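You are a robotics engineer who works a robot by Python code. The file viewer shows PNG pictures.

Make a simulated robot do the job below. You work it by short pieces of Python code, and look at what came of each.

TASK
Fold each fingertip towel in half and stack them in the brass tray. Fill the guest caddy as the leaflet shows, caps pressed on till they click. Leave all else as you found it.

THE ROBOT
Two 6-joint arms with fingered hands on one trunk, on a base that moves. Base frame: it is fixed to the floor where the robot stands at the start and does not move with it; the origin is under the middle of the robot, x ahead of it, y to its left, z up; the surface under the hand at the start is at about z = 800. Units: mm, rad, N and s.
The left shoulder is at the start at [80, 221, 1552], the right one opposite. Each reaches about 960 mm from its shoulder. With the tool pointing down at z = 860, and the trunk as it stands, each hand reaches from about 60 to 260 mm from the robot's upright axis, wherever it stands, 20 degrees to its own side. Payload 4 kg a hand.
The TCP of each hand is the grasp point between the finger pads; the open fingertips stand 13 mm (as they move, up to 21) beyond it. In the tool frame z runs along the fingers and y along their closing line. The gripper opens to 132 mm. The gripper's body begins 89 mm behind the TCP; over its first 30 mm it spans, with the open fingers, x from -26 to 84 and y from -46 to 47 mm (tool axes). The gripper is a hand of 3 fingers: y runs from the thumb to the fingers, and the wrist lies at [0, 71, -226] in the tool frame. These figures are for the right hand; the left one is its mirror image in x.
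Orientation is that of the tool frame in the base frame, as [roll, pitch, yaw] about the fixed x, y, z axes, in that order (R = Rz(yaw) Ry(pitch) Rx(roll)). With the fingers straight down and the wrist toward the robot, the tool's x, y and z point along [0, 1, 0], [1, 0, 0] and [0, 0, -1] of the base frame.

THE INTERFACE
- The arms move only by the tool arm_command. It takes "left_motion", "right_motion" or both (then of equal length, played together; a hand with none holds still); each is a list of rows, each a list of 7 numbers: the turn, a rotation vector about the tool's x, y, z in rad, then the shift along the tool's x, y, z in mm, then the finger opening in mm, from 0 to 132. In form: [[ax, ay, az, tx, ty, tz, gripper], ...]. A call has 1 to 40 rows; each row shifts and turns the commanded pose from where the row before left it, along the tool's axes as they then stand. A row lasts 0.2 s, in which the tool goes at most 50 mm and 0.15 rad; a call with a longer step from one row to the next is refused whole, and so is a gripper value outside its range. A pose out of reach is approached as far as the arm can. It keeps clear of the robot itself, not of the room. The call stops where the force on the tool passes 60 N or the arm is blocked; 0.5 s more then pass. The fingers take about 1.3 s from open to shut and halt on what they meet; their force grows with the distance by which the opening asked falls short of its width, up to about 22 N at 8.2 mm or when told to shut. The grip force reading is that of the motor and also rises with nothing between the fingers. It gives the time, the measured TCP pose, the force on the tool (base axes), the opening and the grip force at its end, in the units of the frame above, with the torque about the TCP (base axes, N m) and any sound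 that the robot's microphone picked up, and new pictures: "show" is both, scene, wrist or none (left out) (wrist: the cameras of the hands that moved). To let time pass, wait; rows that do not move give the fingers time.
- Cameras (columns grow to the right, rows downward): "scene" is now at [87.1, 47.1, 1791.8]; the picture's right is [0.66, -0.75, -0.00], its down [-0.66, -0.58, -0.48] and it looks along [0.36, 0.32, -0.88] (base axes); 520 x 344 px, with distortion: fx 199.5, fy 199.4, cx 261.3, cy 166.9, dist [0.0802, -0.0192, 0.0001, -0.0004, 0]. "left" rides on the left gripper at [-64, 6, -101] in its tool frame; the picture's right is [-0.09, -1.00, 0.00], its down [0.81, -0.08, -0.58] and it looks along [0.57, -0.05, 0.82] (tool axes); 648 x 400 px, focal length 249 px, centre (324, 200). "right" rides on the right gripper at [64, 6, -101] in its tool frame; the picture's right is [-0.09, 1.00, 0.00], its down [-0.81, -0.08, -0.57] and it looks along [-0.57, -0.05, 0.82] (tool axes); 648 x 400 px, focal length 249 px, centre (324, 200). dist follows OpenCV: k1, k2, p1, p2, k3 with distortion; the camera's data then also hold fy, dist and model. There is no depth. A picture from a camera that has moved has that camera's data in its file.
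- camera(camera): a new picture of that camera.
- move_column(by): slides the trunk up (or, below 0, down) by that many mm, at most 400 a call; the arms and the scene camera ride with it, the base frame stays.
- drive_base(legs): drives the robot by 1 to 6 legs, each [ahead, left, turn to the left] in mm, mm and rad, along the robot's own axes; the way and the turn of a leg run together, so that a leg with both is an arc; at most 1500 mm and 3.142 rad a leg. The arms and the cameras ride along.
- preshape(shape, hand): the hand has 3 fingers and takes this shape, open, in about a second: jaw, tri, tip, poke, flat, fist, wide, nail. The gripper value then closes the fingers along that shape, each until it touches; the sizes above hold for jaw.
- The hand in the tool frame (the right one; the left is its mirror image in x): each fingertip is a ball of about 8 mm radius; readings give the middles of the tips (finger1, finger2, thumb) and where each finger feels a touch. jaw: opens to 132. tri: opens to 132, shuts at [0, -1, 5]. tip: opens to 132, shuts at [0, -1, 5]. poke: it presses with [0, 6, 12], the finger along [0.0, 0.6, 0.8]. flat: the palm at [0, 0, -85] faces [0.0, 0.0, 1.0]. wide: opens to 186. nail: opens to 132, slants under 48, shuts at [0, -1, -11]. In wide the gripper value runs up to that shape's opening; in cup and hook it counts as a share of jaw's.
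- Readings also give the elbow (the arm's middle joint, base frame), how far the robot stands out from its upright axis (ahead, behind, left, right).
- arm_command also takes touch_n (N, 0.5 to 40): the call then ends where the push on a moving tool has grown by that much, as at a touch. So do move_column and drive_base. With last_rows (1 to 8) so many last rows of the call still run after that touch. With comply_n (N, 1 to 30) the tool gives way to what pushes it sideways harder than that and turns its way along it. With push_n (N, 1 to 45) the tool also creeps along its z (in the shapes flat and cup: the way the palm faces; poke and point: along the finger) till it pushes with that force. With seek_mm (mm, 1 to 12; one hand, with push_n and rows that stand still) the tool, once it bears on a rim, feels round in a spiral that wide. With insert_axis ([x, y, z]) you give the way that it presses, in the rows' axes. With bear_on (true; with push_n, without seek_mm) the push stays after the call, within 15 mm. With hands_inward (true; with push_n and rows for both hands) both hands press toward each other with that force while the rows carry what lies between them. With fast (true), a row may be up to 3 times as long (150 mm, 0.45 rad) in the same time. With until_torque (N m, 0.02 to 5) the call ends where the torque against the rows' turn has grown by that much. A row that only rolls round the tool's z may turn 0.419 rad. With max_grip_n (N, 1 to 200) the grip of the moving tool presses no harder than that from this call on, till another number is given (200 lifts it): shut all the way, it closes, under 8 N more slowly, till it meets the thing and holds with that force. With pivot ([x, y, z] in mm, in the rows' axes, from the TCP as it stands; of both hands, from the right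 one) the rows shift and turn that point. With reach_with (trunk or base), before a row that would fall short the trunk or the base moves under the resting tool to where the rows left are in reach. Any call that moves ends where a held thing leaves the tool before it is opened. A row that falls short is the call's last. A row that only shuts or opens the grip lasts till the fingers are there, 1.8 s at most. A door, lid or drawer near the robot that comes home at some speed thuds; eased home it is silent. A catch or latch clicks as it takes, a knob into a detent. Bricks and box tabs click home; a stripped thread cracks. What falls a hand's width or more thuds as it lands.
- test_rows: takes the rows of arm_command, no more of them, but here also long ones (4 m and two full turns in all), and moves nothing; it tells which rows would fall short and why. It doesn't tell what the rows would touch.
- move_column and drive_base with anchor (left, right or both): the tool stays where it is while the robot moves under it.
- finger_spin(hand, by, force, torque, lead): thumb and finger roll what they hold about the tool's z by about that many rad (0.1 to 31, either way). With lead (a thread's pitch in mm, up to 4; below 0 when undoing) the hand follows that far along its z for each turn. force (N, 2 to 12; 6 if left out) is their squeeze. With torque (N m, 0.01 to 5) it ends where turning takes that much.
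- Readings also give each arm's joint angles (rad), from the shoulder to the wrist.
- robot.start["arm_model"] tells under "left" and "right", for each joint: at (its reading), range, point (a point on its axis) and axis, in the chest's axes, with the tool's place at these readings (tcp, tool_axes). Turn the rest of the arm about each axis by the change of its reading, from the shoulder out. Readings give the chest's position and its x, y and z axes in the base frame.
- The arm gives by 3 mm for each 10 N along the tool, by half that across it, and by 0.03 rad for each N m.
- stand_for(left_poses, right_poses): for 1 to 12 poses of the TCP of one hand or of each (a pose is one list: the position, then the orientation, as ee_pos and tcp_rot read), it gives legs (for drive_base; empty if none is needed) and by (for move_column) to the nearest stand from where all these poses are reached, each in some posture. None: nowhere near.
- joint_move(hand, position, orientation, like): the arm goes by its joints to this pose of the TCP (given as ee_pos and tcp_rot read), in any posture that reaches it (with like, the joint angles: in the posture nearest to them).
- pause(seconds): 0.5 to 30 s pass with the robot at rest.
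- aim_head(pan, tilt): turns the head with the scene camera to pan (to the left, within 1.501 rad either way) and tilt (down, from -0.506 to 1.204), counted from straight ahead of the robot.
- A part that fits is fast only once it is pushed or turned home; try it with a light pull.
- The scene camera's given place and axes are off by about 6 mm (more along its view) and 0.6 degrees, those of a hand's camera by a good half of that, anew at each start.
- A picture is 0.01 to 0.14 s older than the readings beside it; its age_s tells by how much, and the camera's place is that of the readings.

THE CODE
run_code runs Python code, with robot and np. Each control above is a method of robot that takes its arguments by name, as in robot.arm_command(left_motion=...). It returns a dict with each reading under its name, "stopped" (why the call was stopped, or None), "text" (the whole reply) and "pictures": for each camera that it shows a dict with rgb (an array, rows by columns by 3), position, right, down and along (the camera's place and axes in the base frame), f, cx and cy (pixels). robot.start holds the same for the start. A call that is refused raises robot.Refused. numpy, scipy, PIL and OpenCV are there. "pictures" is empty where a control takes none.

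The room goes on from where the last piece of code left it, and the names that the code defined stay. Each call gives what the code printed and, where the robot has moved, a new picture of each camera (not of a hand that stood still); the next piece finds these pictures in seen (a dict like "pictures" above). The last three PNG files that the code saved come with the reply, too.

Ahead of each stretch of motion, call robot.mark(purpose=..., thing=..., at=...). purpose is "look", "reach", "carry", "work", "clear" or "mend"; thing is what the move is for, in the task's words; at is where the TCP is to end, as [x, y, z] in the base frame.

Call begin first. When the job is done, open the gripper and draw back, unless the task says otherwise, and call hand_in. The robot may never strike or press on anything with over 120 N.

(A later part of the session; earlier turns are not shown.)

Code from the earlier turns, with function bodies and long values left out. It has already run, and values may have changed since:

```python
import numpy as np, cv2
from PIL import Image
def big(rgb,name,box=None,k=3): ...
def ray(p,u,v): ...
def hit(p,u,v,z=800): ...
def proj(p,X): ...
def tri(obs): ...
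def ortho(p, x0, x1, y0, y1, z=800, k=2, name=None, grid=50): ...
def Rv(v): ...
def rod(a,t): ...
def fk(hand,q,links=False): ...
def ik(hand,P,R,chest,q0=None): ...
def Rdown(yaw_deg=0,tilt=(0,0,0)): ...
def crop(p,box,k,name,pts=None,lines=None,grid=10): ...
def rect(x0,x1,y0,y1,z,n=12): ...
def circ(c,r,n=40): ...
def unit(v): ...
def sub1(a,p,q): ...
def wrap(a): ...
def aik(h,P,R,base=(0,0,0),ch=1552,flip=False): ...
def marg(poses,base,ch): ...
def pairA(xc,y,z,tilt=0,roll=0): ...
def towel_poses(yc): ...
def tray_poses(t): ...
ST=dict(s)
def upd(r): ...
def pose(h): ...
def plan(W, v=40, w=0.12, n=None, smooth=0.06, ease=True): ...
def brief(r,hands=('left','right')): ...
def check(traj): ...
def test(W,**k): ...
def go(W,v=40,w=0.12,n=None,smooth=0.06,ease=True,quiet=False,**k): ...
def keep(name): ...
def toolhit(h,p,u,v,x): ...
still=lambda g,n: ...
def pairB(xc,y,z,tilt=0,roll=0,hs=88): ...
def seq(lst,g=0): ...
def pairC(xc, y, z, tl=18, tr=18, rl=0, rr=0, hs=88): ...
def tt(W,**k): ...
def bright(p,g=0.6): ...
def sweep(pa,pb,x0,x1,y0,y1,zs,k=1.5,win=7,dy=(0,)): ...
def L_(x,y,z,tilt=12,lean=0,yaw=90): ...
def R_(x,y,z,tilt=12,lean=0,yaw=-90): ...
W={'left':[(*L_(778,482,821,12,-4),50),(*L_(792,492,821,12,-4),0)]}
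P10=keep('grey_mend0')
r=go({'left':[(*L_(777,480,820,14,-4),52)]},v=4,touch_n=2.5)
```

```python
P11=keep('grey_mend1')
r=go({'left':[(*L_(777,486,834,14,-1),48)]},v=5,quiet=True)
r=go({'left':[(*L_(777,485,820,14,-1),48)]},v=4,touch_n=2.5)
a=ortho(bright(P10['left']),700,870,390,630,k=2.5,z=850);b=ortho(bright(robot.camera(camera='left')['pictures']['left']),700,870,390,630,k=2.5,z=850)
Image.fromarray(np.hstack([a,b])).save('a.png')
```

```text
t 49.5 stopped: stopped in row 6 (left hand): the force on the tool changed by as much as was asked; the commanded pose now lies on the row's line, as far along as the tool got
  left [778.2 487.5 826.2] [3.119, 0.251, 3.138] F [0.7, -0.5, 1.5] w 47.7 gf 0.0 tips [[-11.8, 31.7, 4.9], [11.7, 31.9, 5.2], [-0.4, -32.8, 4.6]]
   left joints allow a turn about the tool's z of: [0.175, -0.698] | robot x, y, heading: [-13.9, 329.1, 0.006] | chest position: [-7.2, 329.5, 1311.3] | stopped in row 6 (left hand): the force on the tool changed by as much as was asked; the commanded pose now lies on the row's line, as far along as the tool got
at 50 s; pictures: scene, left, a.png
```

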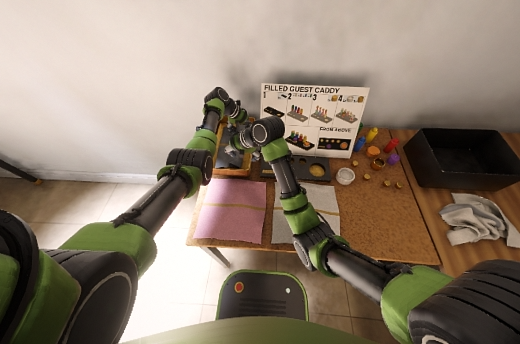

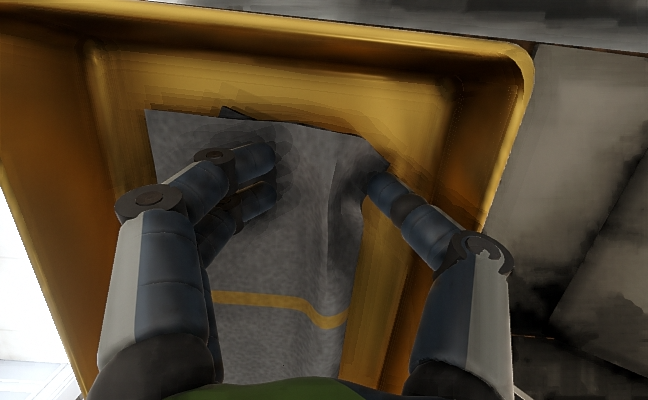

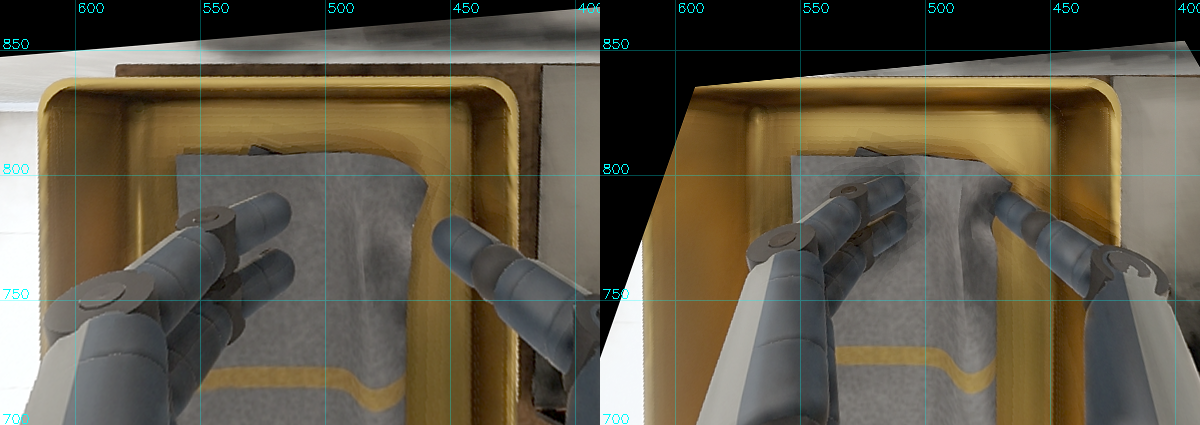

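```python
P12=keep('grey_mend2')
crop(bright(P12['left'],0.5),(130,80,450,260),4.5,'a.png',grid=20)
```

```text
at 50 s; pictures: a.png
```

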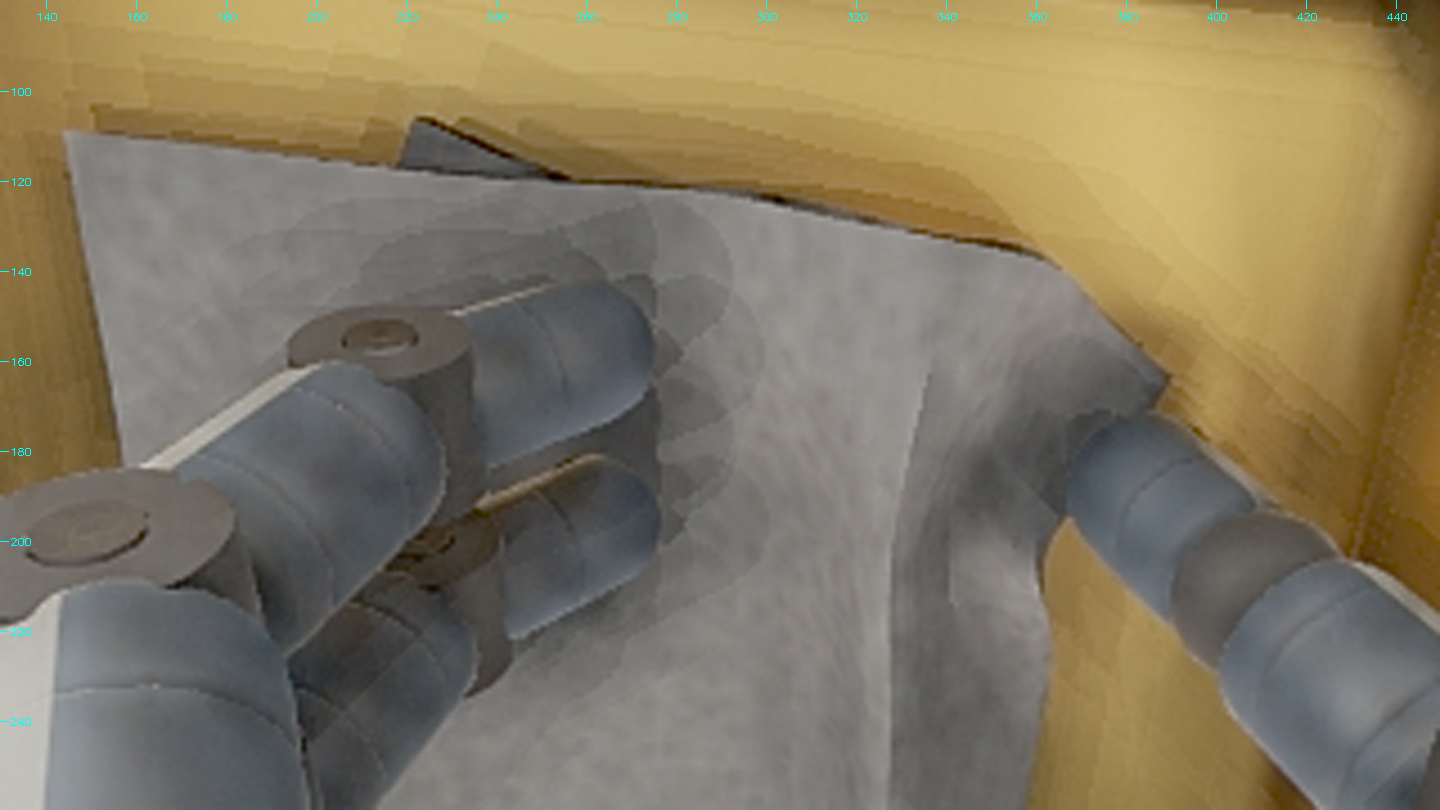

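```python
r=go({'left':[(*L_(780,488,825,14,-7),26),(*L_(786,490,825,14,-8),0),(*L_(786,490,825,14,-8),0)]},n=10,ease=False,max_grip_n=10)
P13=keep('tmp')
```

```text
t 52.1 stopped: None
  left [784.4 489.  825.8] [3.003, 0.237, 3.125] F [-0.8, -1.2, 1.1] w 15.3 gf 9.7 tips [[-11.7, 12.4, 3.0], [12.0, 11.6, 3.1], [-0.2, -9.6, 1.1]]
   left joints allow a turn about the tool's z of: [0.175, -0.524] | robot x, y, heading: [-13.9, 329.1, 0.006] | chest position: [-7.6, 329.3, 1311.3]
at 52 s; pictures: scene, left
```

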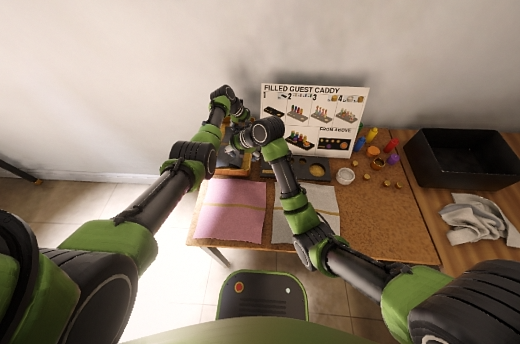

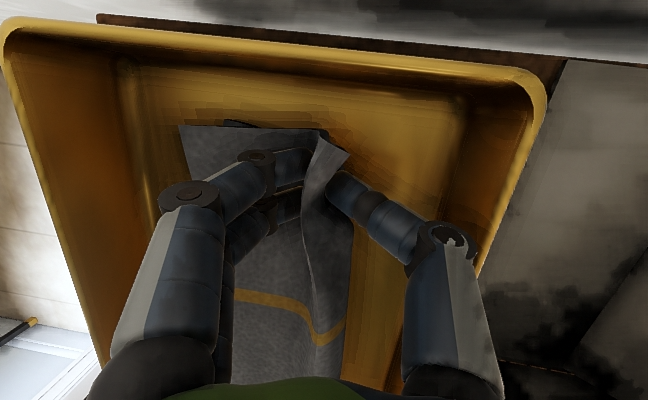

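```python
crop(bright(P13['left'],0.5),(150,90,420,380),4,'a.png',grid=20)
ortho(bright(P13['left']),600,860,420,620,k=3.5,z=809,name='b.png');
```

```text
at 52 s; pictures: a.png, b.png
```

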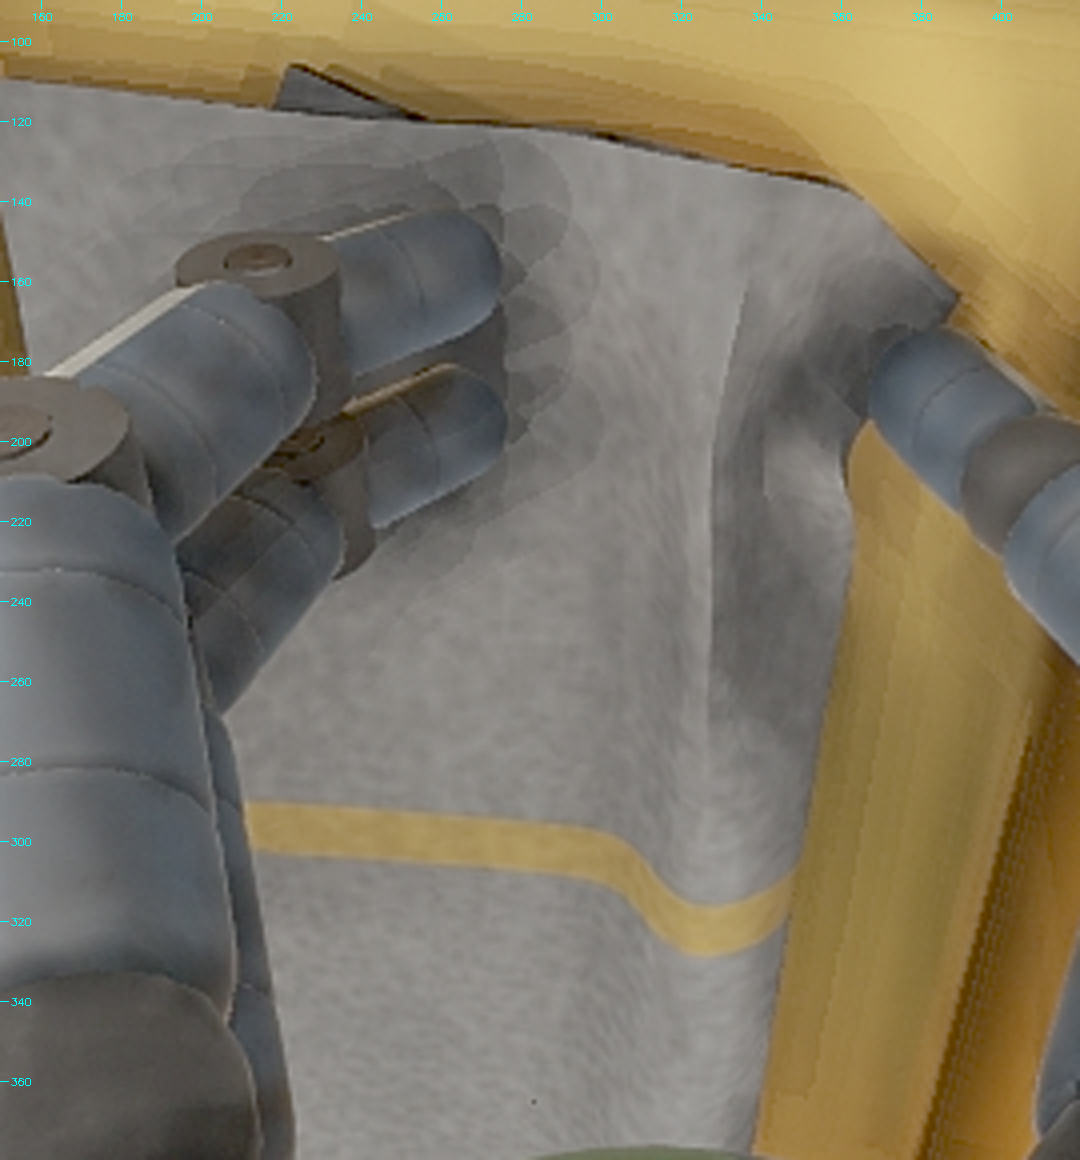

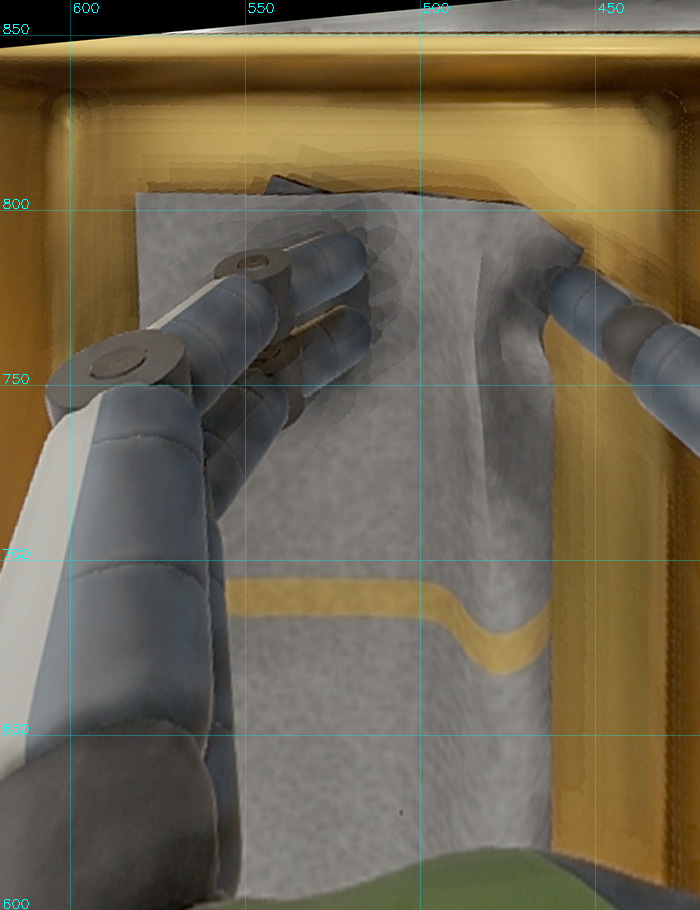

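```python
P13=keep('grey_mend3')
crop(bright(P13['left'],0.5),(150,90,420,380),4,'a.png',grid=20)
ortho(bright(P13['left']),600,860,420,620,k=3.5,z=809,name='b.png');
```

```text
at 52 s; pictures: a.png, b.png
```

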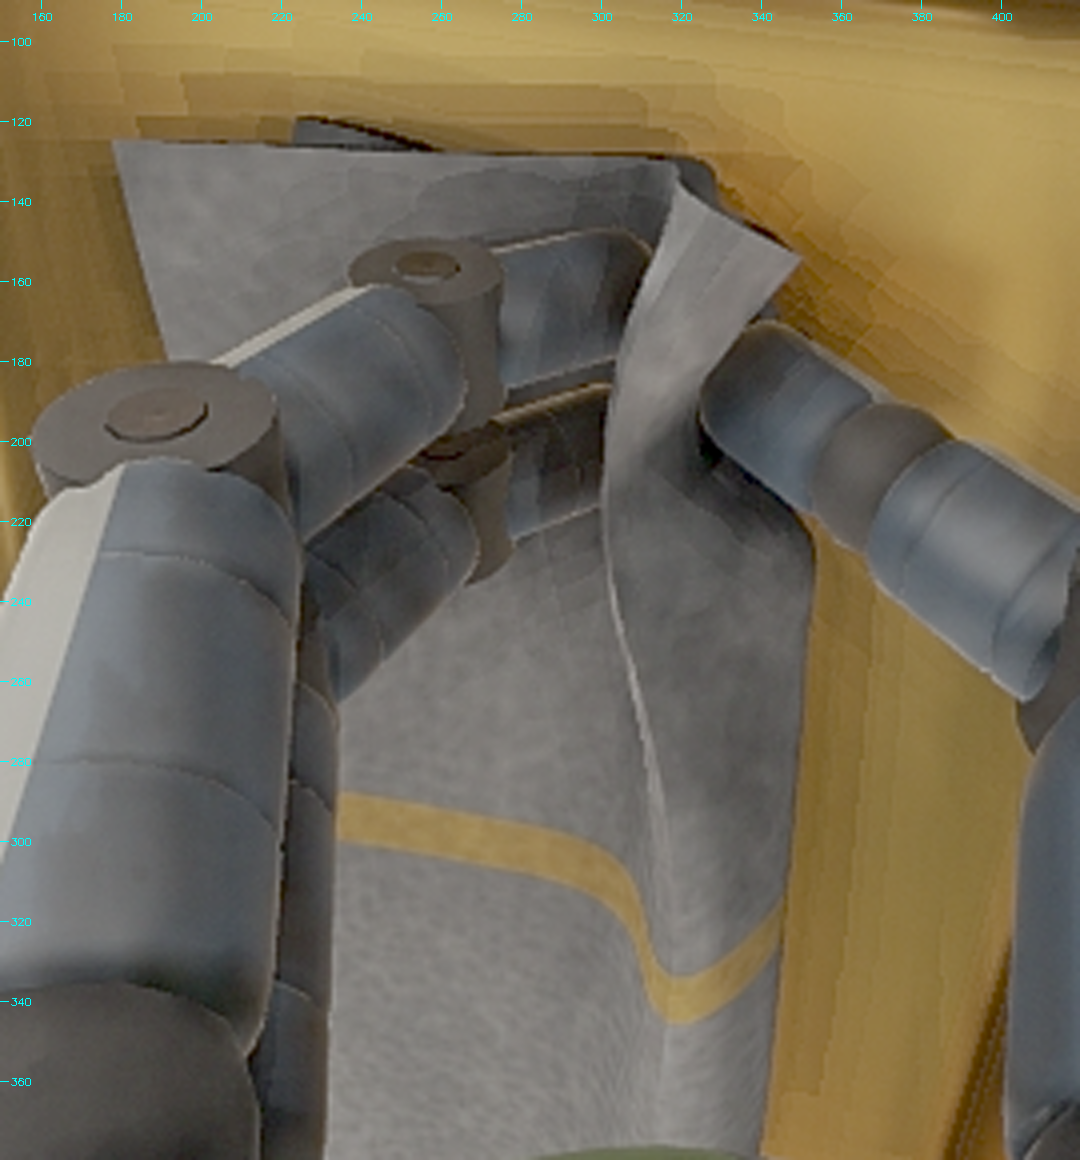

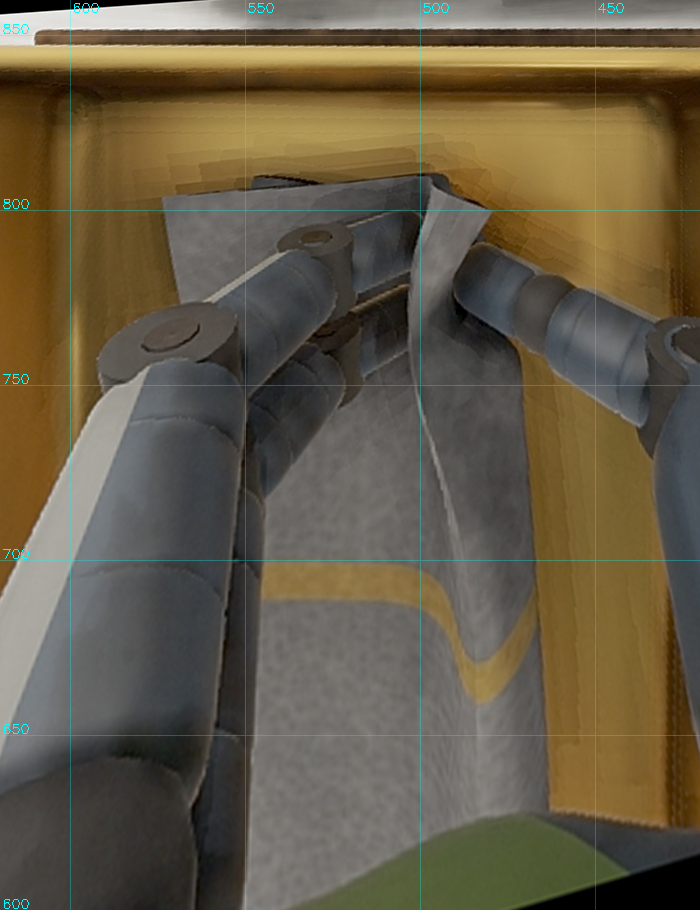

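```python
W={'left':[(*L_(787,492,845,14,-14),0),(*L_(789,494,866,14,-20),0)]}
print(tt(W,v=6))
r=go(W,v=6,w=0.04,show='wrist')
p=r['pictures']['left']
a=crop(bright(p,0.5),(150,80,420,380),3,None,grid=20);b=ortho(bright(p),600,860,420,620,k=900/260,z=809)
Image.fromarray(np.hstack([a,b[:900]])).save('a.png')
```

```text
['left hand would fall short: row 7, 8 (row 7: the arm would meet the other arm; short by 6.0 mm and 0.035 rad; the last pose is in reach with the trunk moved by -150.0 mm; with reach_with the robot looks for a place from which the rows are in reach)']
t 53.9 stopped: None
  left [787.9 493.3 854.9] [2.842, 0.245, 3.111] F [0.0, -0.6, -0.3] w 10.2 gf 10.0 tips [[-12.3, 10.7, 3.7], [12.4, 10.3, 4.0], [-0.4, -9.2, 2.0]]
   left hand out of reach, approached as far as the arm can: row 7 (row 7: the arm would meet the other arm; short by 5.0 mm and 0.017 rad) | left joints allow a turn about the tool's z of: [0.175, 0.0] | robot x, y, heading: [-13.9, 329.1, 0.006] | chest position: [-7.4, 329.4, 1311.3]
at 54 s; pictures: scene, left, a.png
```

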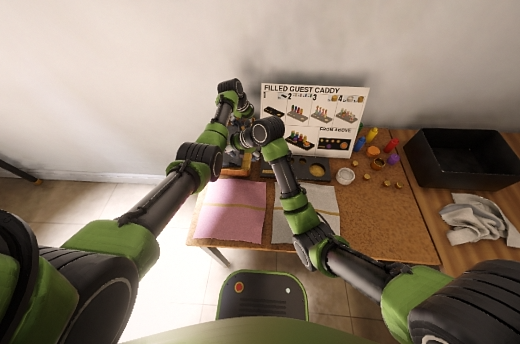

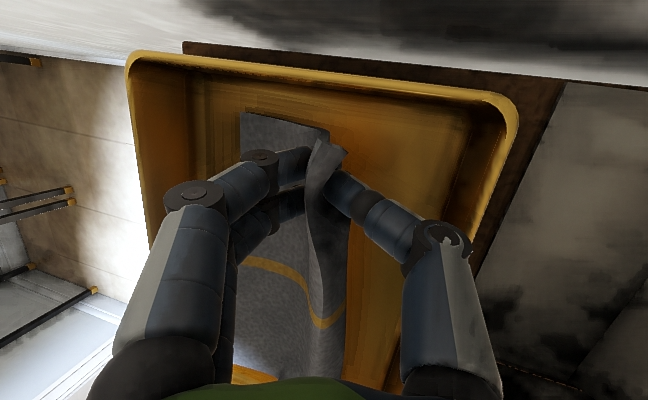

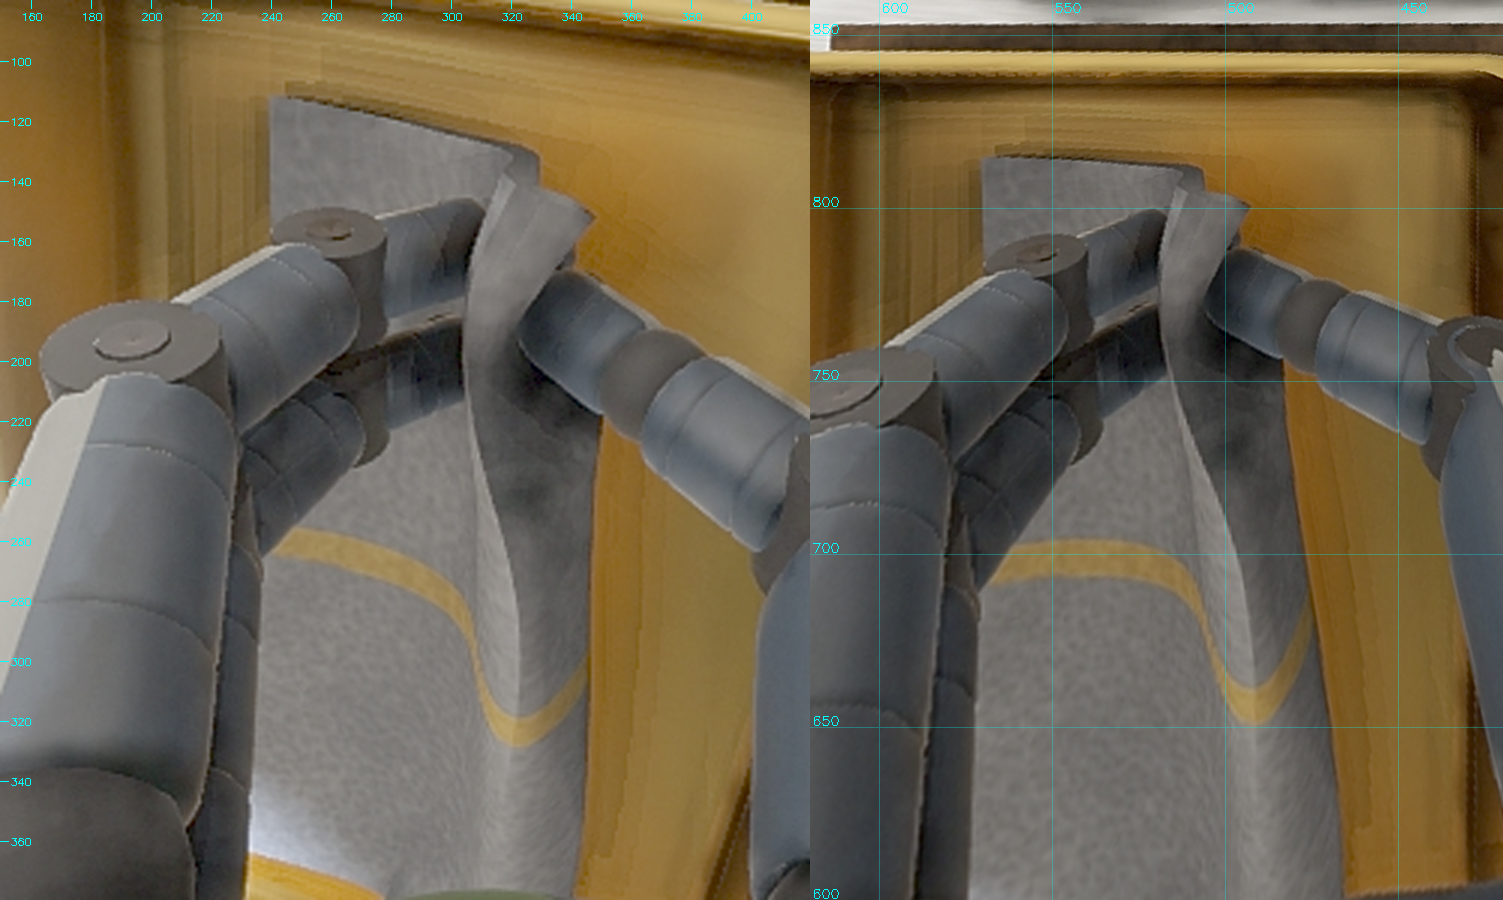

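```python
robot.mark(purpose="clear",thing="grey fingertip towel",at=[770,490,930])
W={'left':[(*L_(787,488,853,14,-16),24),(*L_(786,476,859,14,-11),34),(*L_(778,500,925,14,0),60)],
   'right':[(*R_(525,425,945,16,-5),60),(*R_(505,410,950,16,-5),60),(*R_(470,400,950,16,-3),60)]}
t=tt(W,v=11);print(t)
if t==['every row is in reach']:
    r=go(W,v=11,show='wrist')
    p=r['pictures']['left']
    a=crop(bright(p,0.5),(190,80,460,380),3,None,grid=20);b=ortho(bright(p),520,860,420,620,k=900/340,z=809)
    Image.fromarray(np.hstack([a,b[:900]])).save('a.png')
```

```text
['every row is in reach']
t 57.1 stopped: None
  left [777.2 500.4 927.5] [3.138, 0.243, 3.141] F [0.4, 0.6, 0.9] w 59.5 gf 0.1 tips [[-11.5, 38.3, 4.9], [11.8, 36.4, 4.8], [-0.6, -39.3, 4.3]]
  right [472.1 399.2 950.6] [-3.087, -0.283, -0.009] F [0.1, -0.3, 0.2] w 59.7 gf 0.0 tips [[12.5, 38.1, 4.7], [-11.8, 38.5, 5.0], [0.2, -38.0, 4.2]]
   left joints allow a turn about the tool's z of: [0.698, -1.396] | right joints allow a turn about the tool's z of: [0.698, -0.524] | robot x, y, heading: [-13.9, 329.1, 0.006] | chest position: [-7.6, 329.4, 1311.3]
at 57 s; pictures: scene, right, left, a.png
```

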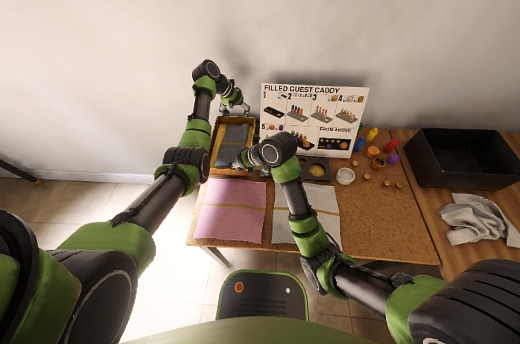

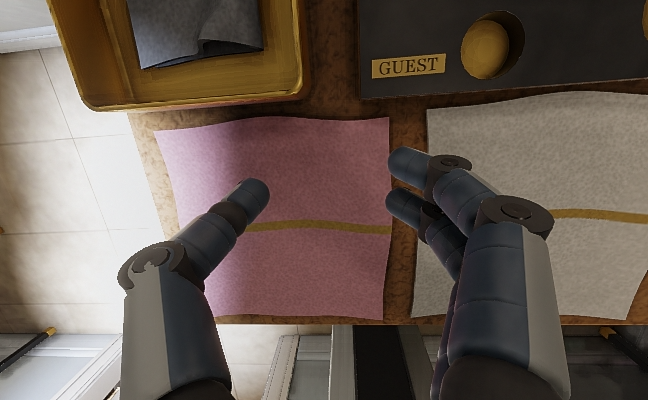

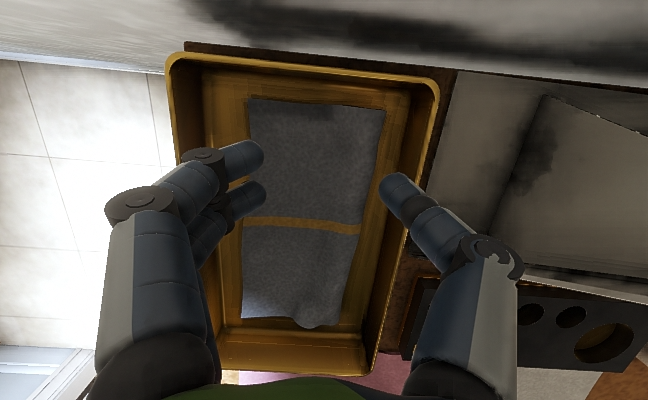

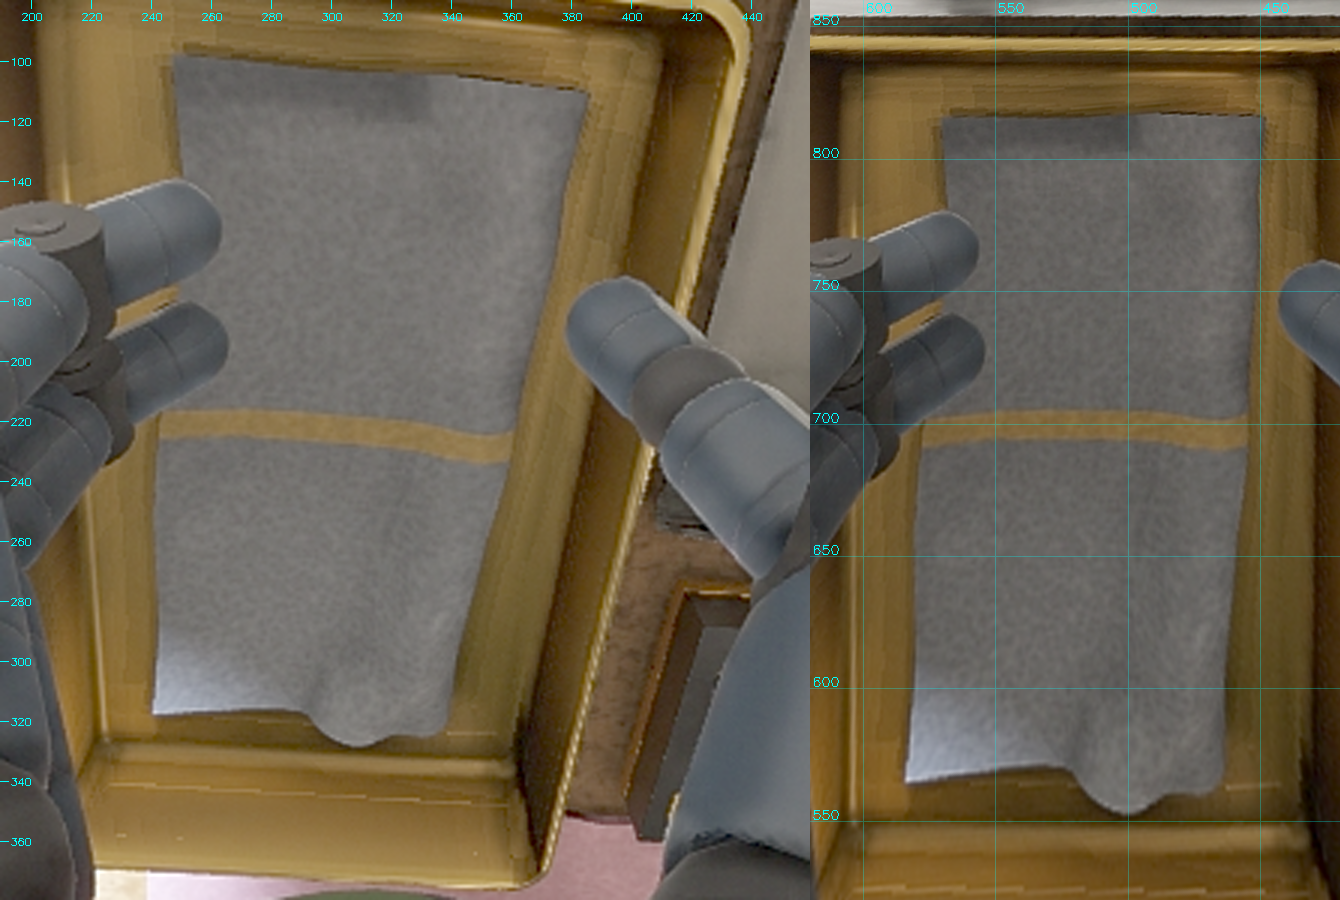

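```python
P14=keep('grey_done')
crop(bright(P14['right'],0.5),(115,0,290,100),8,'a.png',grid=20)
ortho(bright(P14['right'],0.8),230,620,40,640,k=2.2,z=804,name='b.png');
```

```text
at 57 s; pictures: a.png, b.png
```

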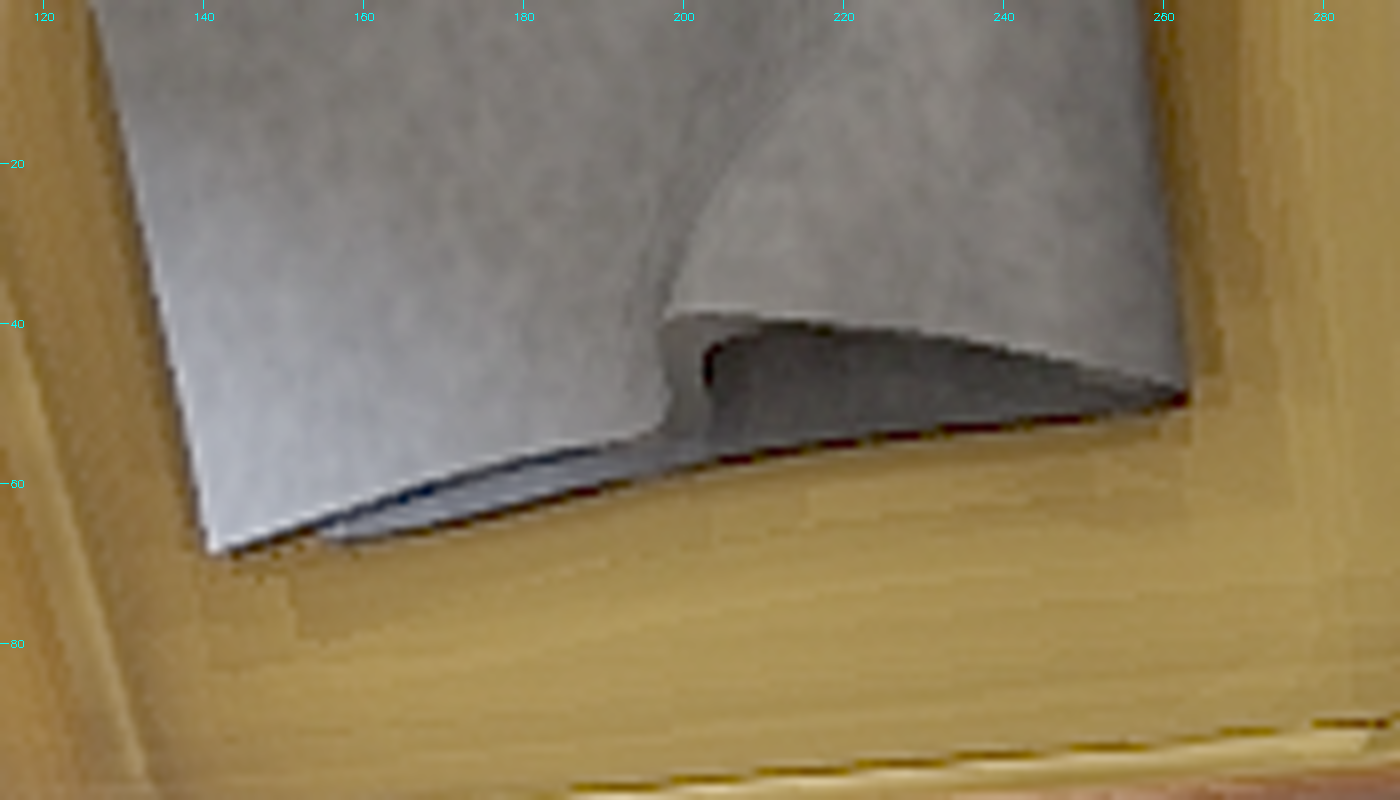

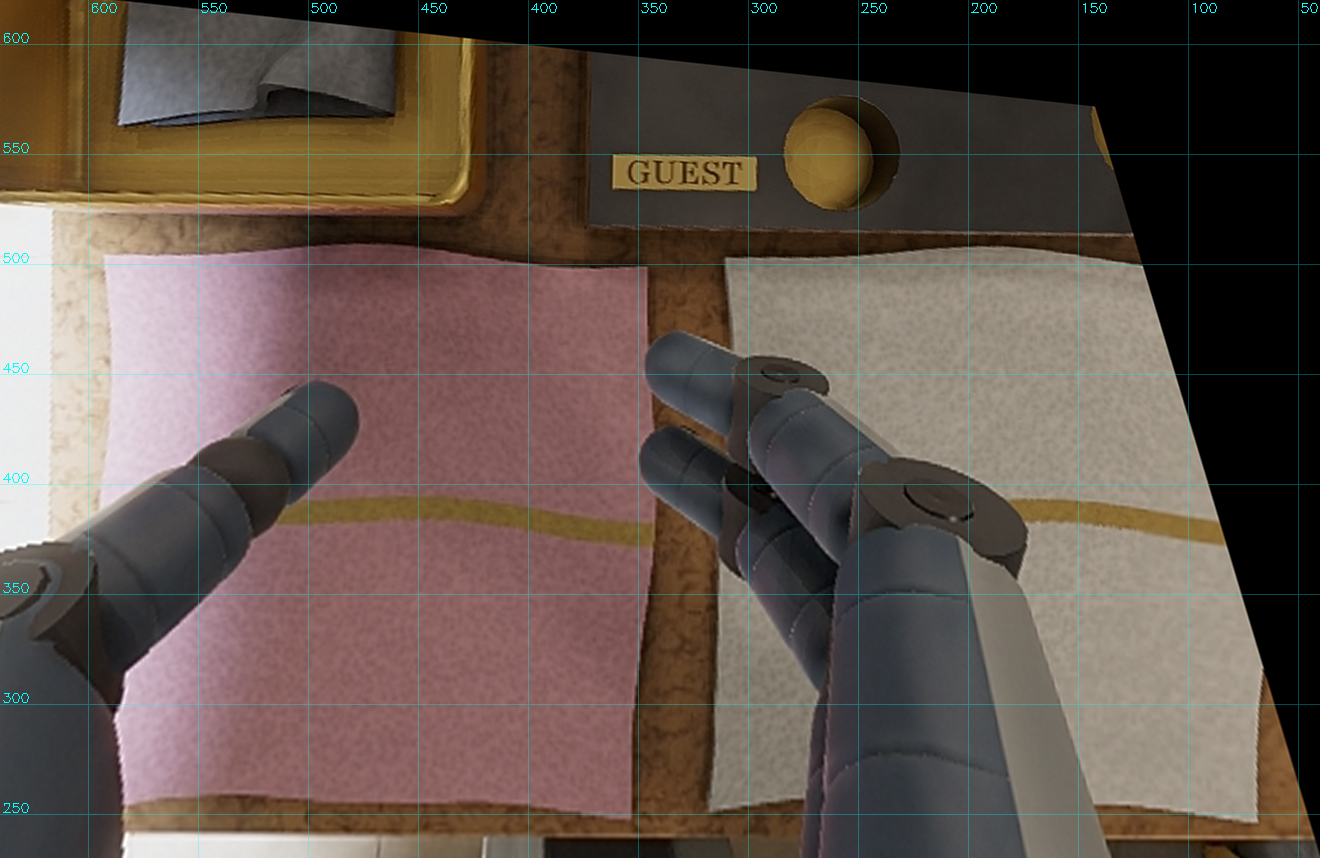

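```python
b=ST['robot x, y, heading']
def mm(p,ch): return [round(float(aik(h,*p[h],b,ch)[1]),2) for h in p]
for ch in (1311,1330,1350):
    print(ch,'pink',mm(pairC(383,474,815,0,0,hs=106),ch),mm(pairC(383,474,870,8,8,hs=106),ch),mm(pairC(480,500,975,20,20,0,-5,hs=106),ch),'tray',mm(pairC(686,670,912,18,18,3,-10,hs=106),ch),mm(pairC(686,495,860,18,18,-15,-15,hs=106),ch))
for ch in (1350,1380,1410,1440):
    print(ch,'white',mm(pairC(383,190,815,0,0,hs=106),ch),mm(pairC(383,190,870,8,8,hs=106),ch),mm(pairC(440,260,965,20,20,0,-5,hs=106),ch))
W={'left':[(*L_(778,560,975,14,8),55),(*L_(778,600,985,14,8),55)],
   'right':[(*R_(570,520,890,10,-3),10),(*R_(582,546,827,6,0),0)]}
print(tt(W,v=25))
```

```text
1311 pink [0.15, 0.31] [0.13, 0.16] [0.1, 0.14] tray [0.21, 0.71] [0.47, 0.84]
1330 pink [0.19, 0.36] [0.17, 0.2] [0.13, 0.16] tray [0.07, 0.67] [0.39, 0.88]
1350 pink [0.23, 0.4] [0.21, 0.24] [0.17, 0.19] tray [-0.09, 0.61] [0.3, 0.92]
1350 white [0.65, 0.05] [0.6, -0.14] [0.46, -0.28]
1380 white [0.72, 0.13] [0.68, -0.07] [0.5, -0.21]
1410 white [0.8, 0.22] [0.75, 0.02] [0.55, -0.14]
1440 white [0.88, 0.31] [0.83, 0.1] [0.61, -0.07]
['every row is in reach']
at 57 s; pictures: scene
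```

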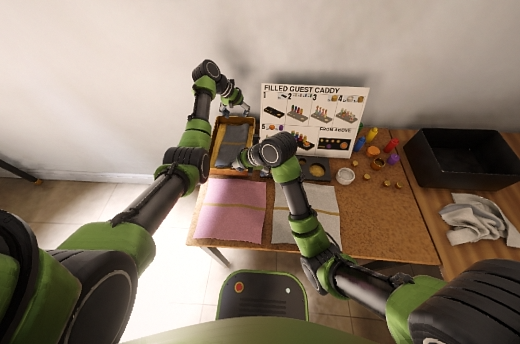

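```python
W={'right':[(*R_(560,500,905,12,-5),10),(*R_(582,546,860,12,-5),0),(*R_(583,546,828,12,-3),0)]}
t=tt(W,v=22);print(t)
if t==['every row is in reach']:
    robot.mark(purpose="work",thing="smooth the grey fingertip towel",at=[583,512,828])
    r=go(W,v=22,quiet=True)
    r=go({'right':[(*R_(583,511,828,12,-3),0)]},v=6,touch_n=4,show='wrist')
```

```text
['every row is in reach']
t 62.4 stopped: None
  right [583.2 511.2 827.5] [-3.089, -0.208, -0.003] F [-1.0, -0.4, 0.5] w 0.1 gf 21.9 tips [[11.7, 0.1, 4.1], [-12.1, 2.6, 4.0], [-0.2, -1.0, 0.9]]
   right joints allow a turn about the tool's z of: [0.698, -1.571] | robot x, y, heading: [-13.9, 329.1, 0.006] | chest position: [-7.1, 329.9, 1311.3]
at 62 s; pictures: scene, right
```

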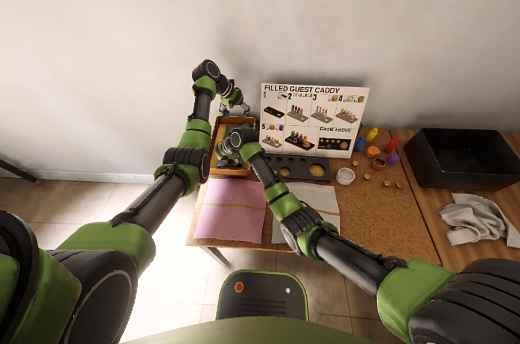

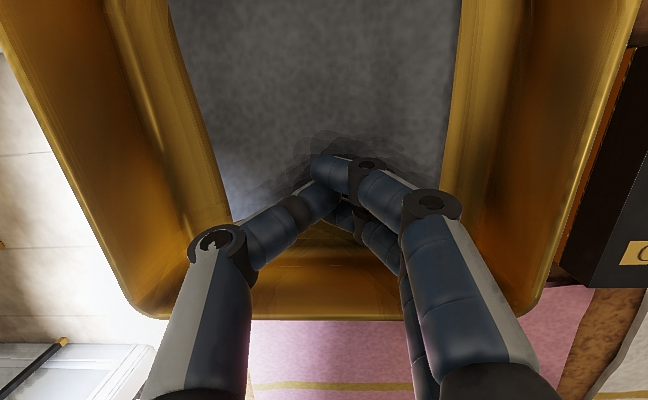

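```python
robot.mark(purpose="reach",thing="pink fingertip towel",at=[383,474,817])
W={'left':[(*L_(770,500,935,14,0),55),(*L_(695,490,935,12,0),50)],
   'right':[(*R_(578,508,890,12,-3),10),(*R_(480,490,915,10,-2),50)]}
t=tt(W,v=25);print(t)
r=go(W,v=25,show='wrist')
crop(bright(r['pictures']['right'],0.5),(190,0,420,110),6,'a.png',grid=20)
ortho(bright(r['pictures']['left'],0.7),230,800,320,640,k=2,z=804,name='b.png');
```

```text
['right hand would fall short: row 7, 8 (row 7: the arm would meet the other arm; short by 16.0 mm and 0.0 rad; another posture of the arm reaches the last pose; with reach_with the robot looks for a place from which the rows are in reach)']
t 65.2 stopped: None
  left [713.4 494.5 932.8] [-3.133, 0.215, -3.141] F [0.0, -0.3, -0.2] w 51.2 gf 0.0 tips [[-11.1, 34.4, 5.3], [12.9, 34.2, 5.0], [0.0, -34.5, 4.3]]
  right [519.3 498.3 907.5] [-3.098, -0.186, -0.004] F [-0.4, 0.2, -0.3] w 41.1 gf 0.0 tips [[12.1, 27.4, 3.9], [-11.8, 28.3, 5.5], [-0.4, -29.2, 3.7]]
   right hand out of reach, approached as far as the arm can: row 7 (row 7: the arm would meet the other arm; short by 18.0 mm and 0.0 rad) | left joints allow a turn about the tool's z of: [0.349, 0.0] | right joints allow a turn about the tool's z of: [0.698, 0.0] | robot x, y, heading: [-13.9, 329.1, 0.006] | chest position: [-7.6, 329.8, 1311.3]
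at 65 s; pictures: scene, right, left, a.png, b.png
```

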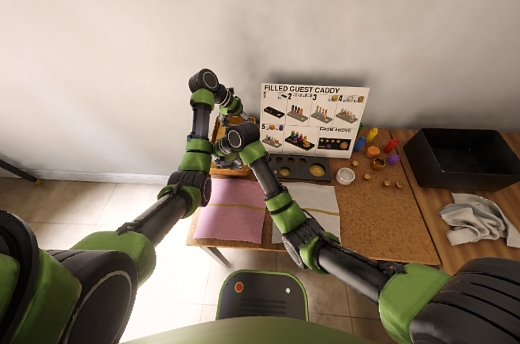

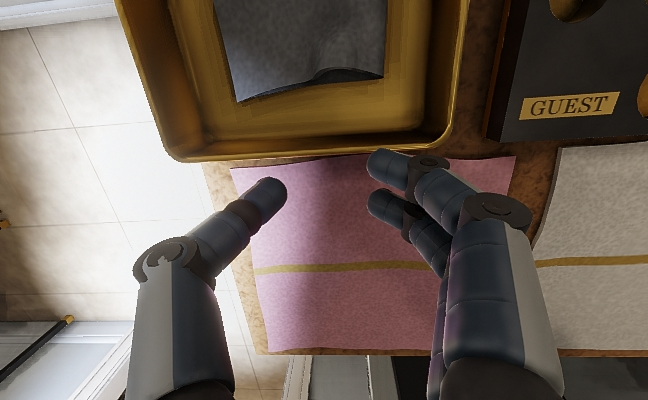

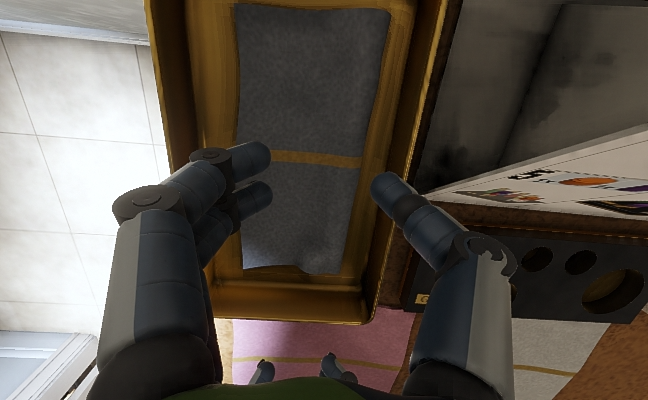

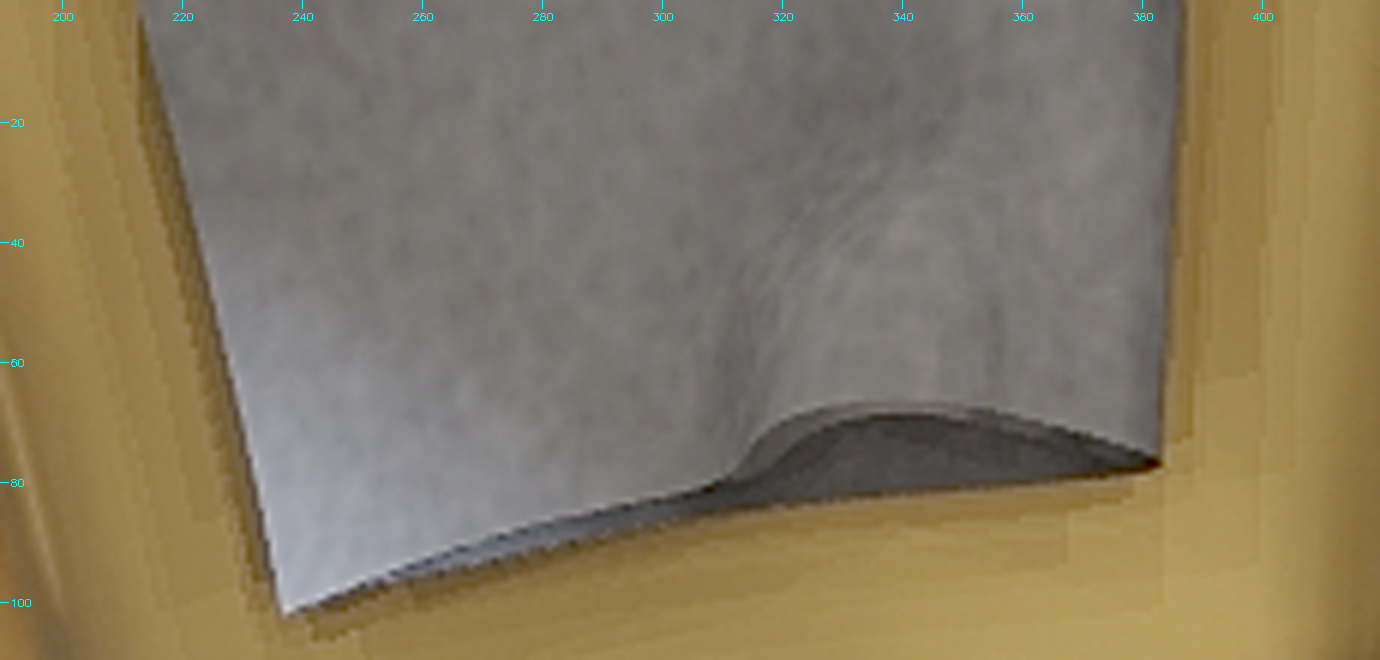

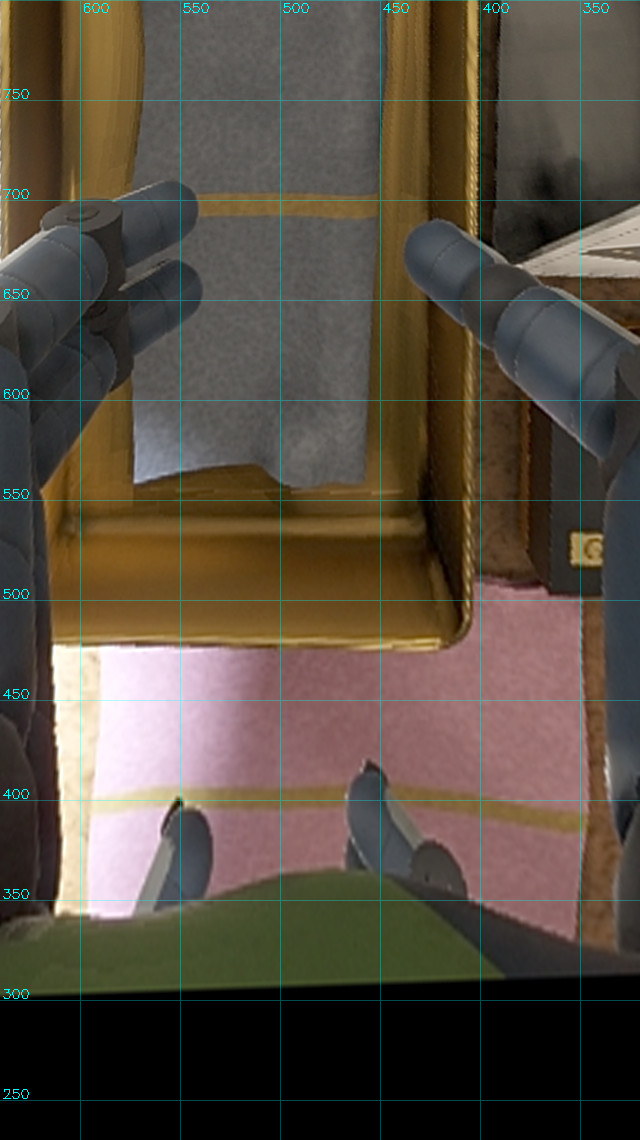

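```python
def pinkW(dz,ln=0):
    return seq([pairC(590,478,930-dz,8,12,4,-10,100),pairC(480,474,900-dz,4,4,4,-8,106),pairC(383,474,870-dz,0,0,2,-4,106),pairC(383,474,816-dz,0,0,0,0,106)],50)
for dz in (0,40,80,120):
    print(dz,tt(pinkW(dz),v=30))
print(ST['left_elbow'],ST['right_elbow'])
```

```text
0 ['left hand would fall short: row 8, 9, 10 (row 8: the arm would meet the other arm; short by 19.0 mm and 0.017 rad; the last pose is in reach with the trunk moved by 200.0 mm; with reach_with the robot looks for a place from which the rows are in reach)', 'right hand would fall short: row 8, 9 (row 8: the arm would meet the other arm; short by 8.0 mm and 0.0 rad; another posture of the arm reaches the last pose; with reach_with the robot looks for a place from which the rows are in reach)']
40 ['left hand would fall short: row 9, 10 (row 9: the arm would meet the other arm; short by 26.0 mm and 0.017 rad; the last pose is in reach with the trunk moved by 150.0 mm; with reach_with the robot looks for a place from which the rows are in reach)', 'right hand would fall short: row 9, 10 (row 9: the arm would meet the other arm; short by 20.0 mm and 0.017 rad; another posture of the arm reaches the last pose; with reach_with the robot looks for a place from which the rows are in reach)']
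80 ['every row is in reach']
120 ['every row is in reach']
[335.6, 555.8, 1046.6] [223.9, 228.4, 988.7]
at 65 s; pictures: scene
```

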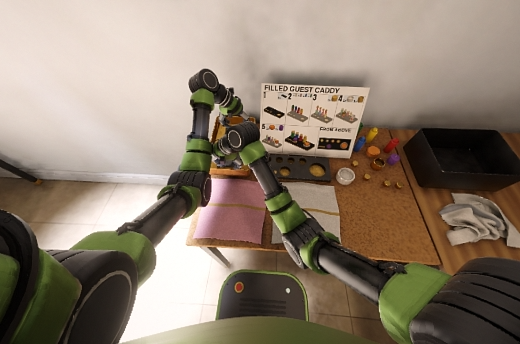

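```python
dz=100
A=[pairC(590,478,930-dz,8,12,4,-10,100),pairC(480,474,900-dz,4,4,4,-8,106),pairC(383,474,870-dz,0,0,2,-4,106),pairC(383,474,816-dz,0,0,0,0,106)]
B=[pairC(380,470,870-dz,2,2,5,-6,106),pairC(390,470,975-dz,8,10,12,-15,106),pairC(560,500,1010-dz,16,16,8,-15,106),pairC(686,662,935,18,18,4,-12,106)]
C=[pairC(686,672,912,18,18,4,-12,106),pairC(686,610,888,18,18,2,-12,106),pairC(686,548,870,18,18,-5,-14,106),pairC(686,495,862,17,17,-15,-16,106),pairC(686,478,868,17,17,-11,-12,106),pairC(686,490,930,17,17,0,-10,106)]
print(tt(seq(A+B,50),v=45)); print(tt(seq(B[-1:]+C,50),v=25))
```

```text
['right hand would fall short: row 20, 21 (row 20: the arm would meet the other arm; short by 40.0 mm and 0.017 rad; the last pose is in reach with the trunk moved by -200.0 mm; with reach_with the robot looks for a place from which the rows are in reach)']
['right hand would fall short: row 3 (row 3: the arm would meet the other arm; short by 13.0 mm and 0.017 rad; another posture of the arm reaches the last pose; with reach_with the robot looks for a place from which the rows are in reach)']
at 65 s; pictures: scene
```

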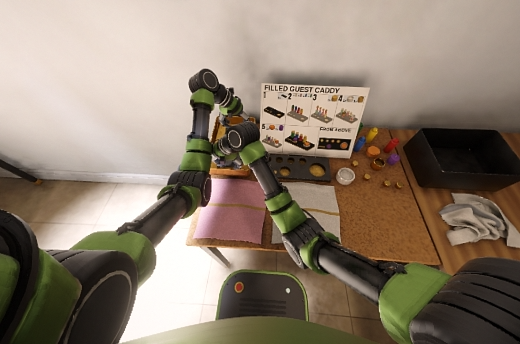

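```python
for rl,rr,tr in ((8,-18,16),(12,-22,14),(8,-25,18)):
    B=[pairC(380,470,870-dz,2,2,5,-6,106),pairC(390,470,975-dz,8,10,12,-15,106),pairC(660,500,1015-dz,16,tr,rl,rr,106),pairC(686,662,935,18,tr,rl,rr,106)]
    C=[pairC(686,672,912,18,tr,rl,rr,106),pairC(686,610,888,18,tr,rl/2,rr,106),pairC(686,548,870,18,tr,-5,-18,106),pairC(686,495,862,17,17,-15,-18,106),pairC(686,478,868,17,17,-11,-14,106),pairC(686,490,930,17,17,0,-14,106)]
    print(rl,rr,tr,tt(seq(A+B,50),v=45),tt(seq(B[-2:]+C,50),v=25))
```

```text
8 -18 16 ['every row is in reach'] ['every row is in reach']
12 -22 14 ['every row is in reach'] ['every row is in reach']
8 -25 18 ['every row is in reach'] ['every row is in reach']
at 65 s; pictures: scene
```

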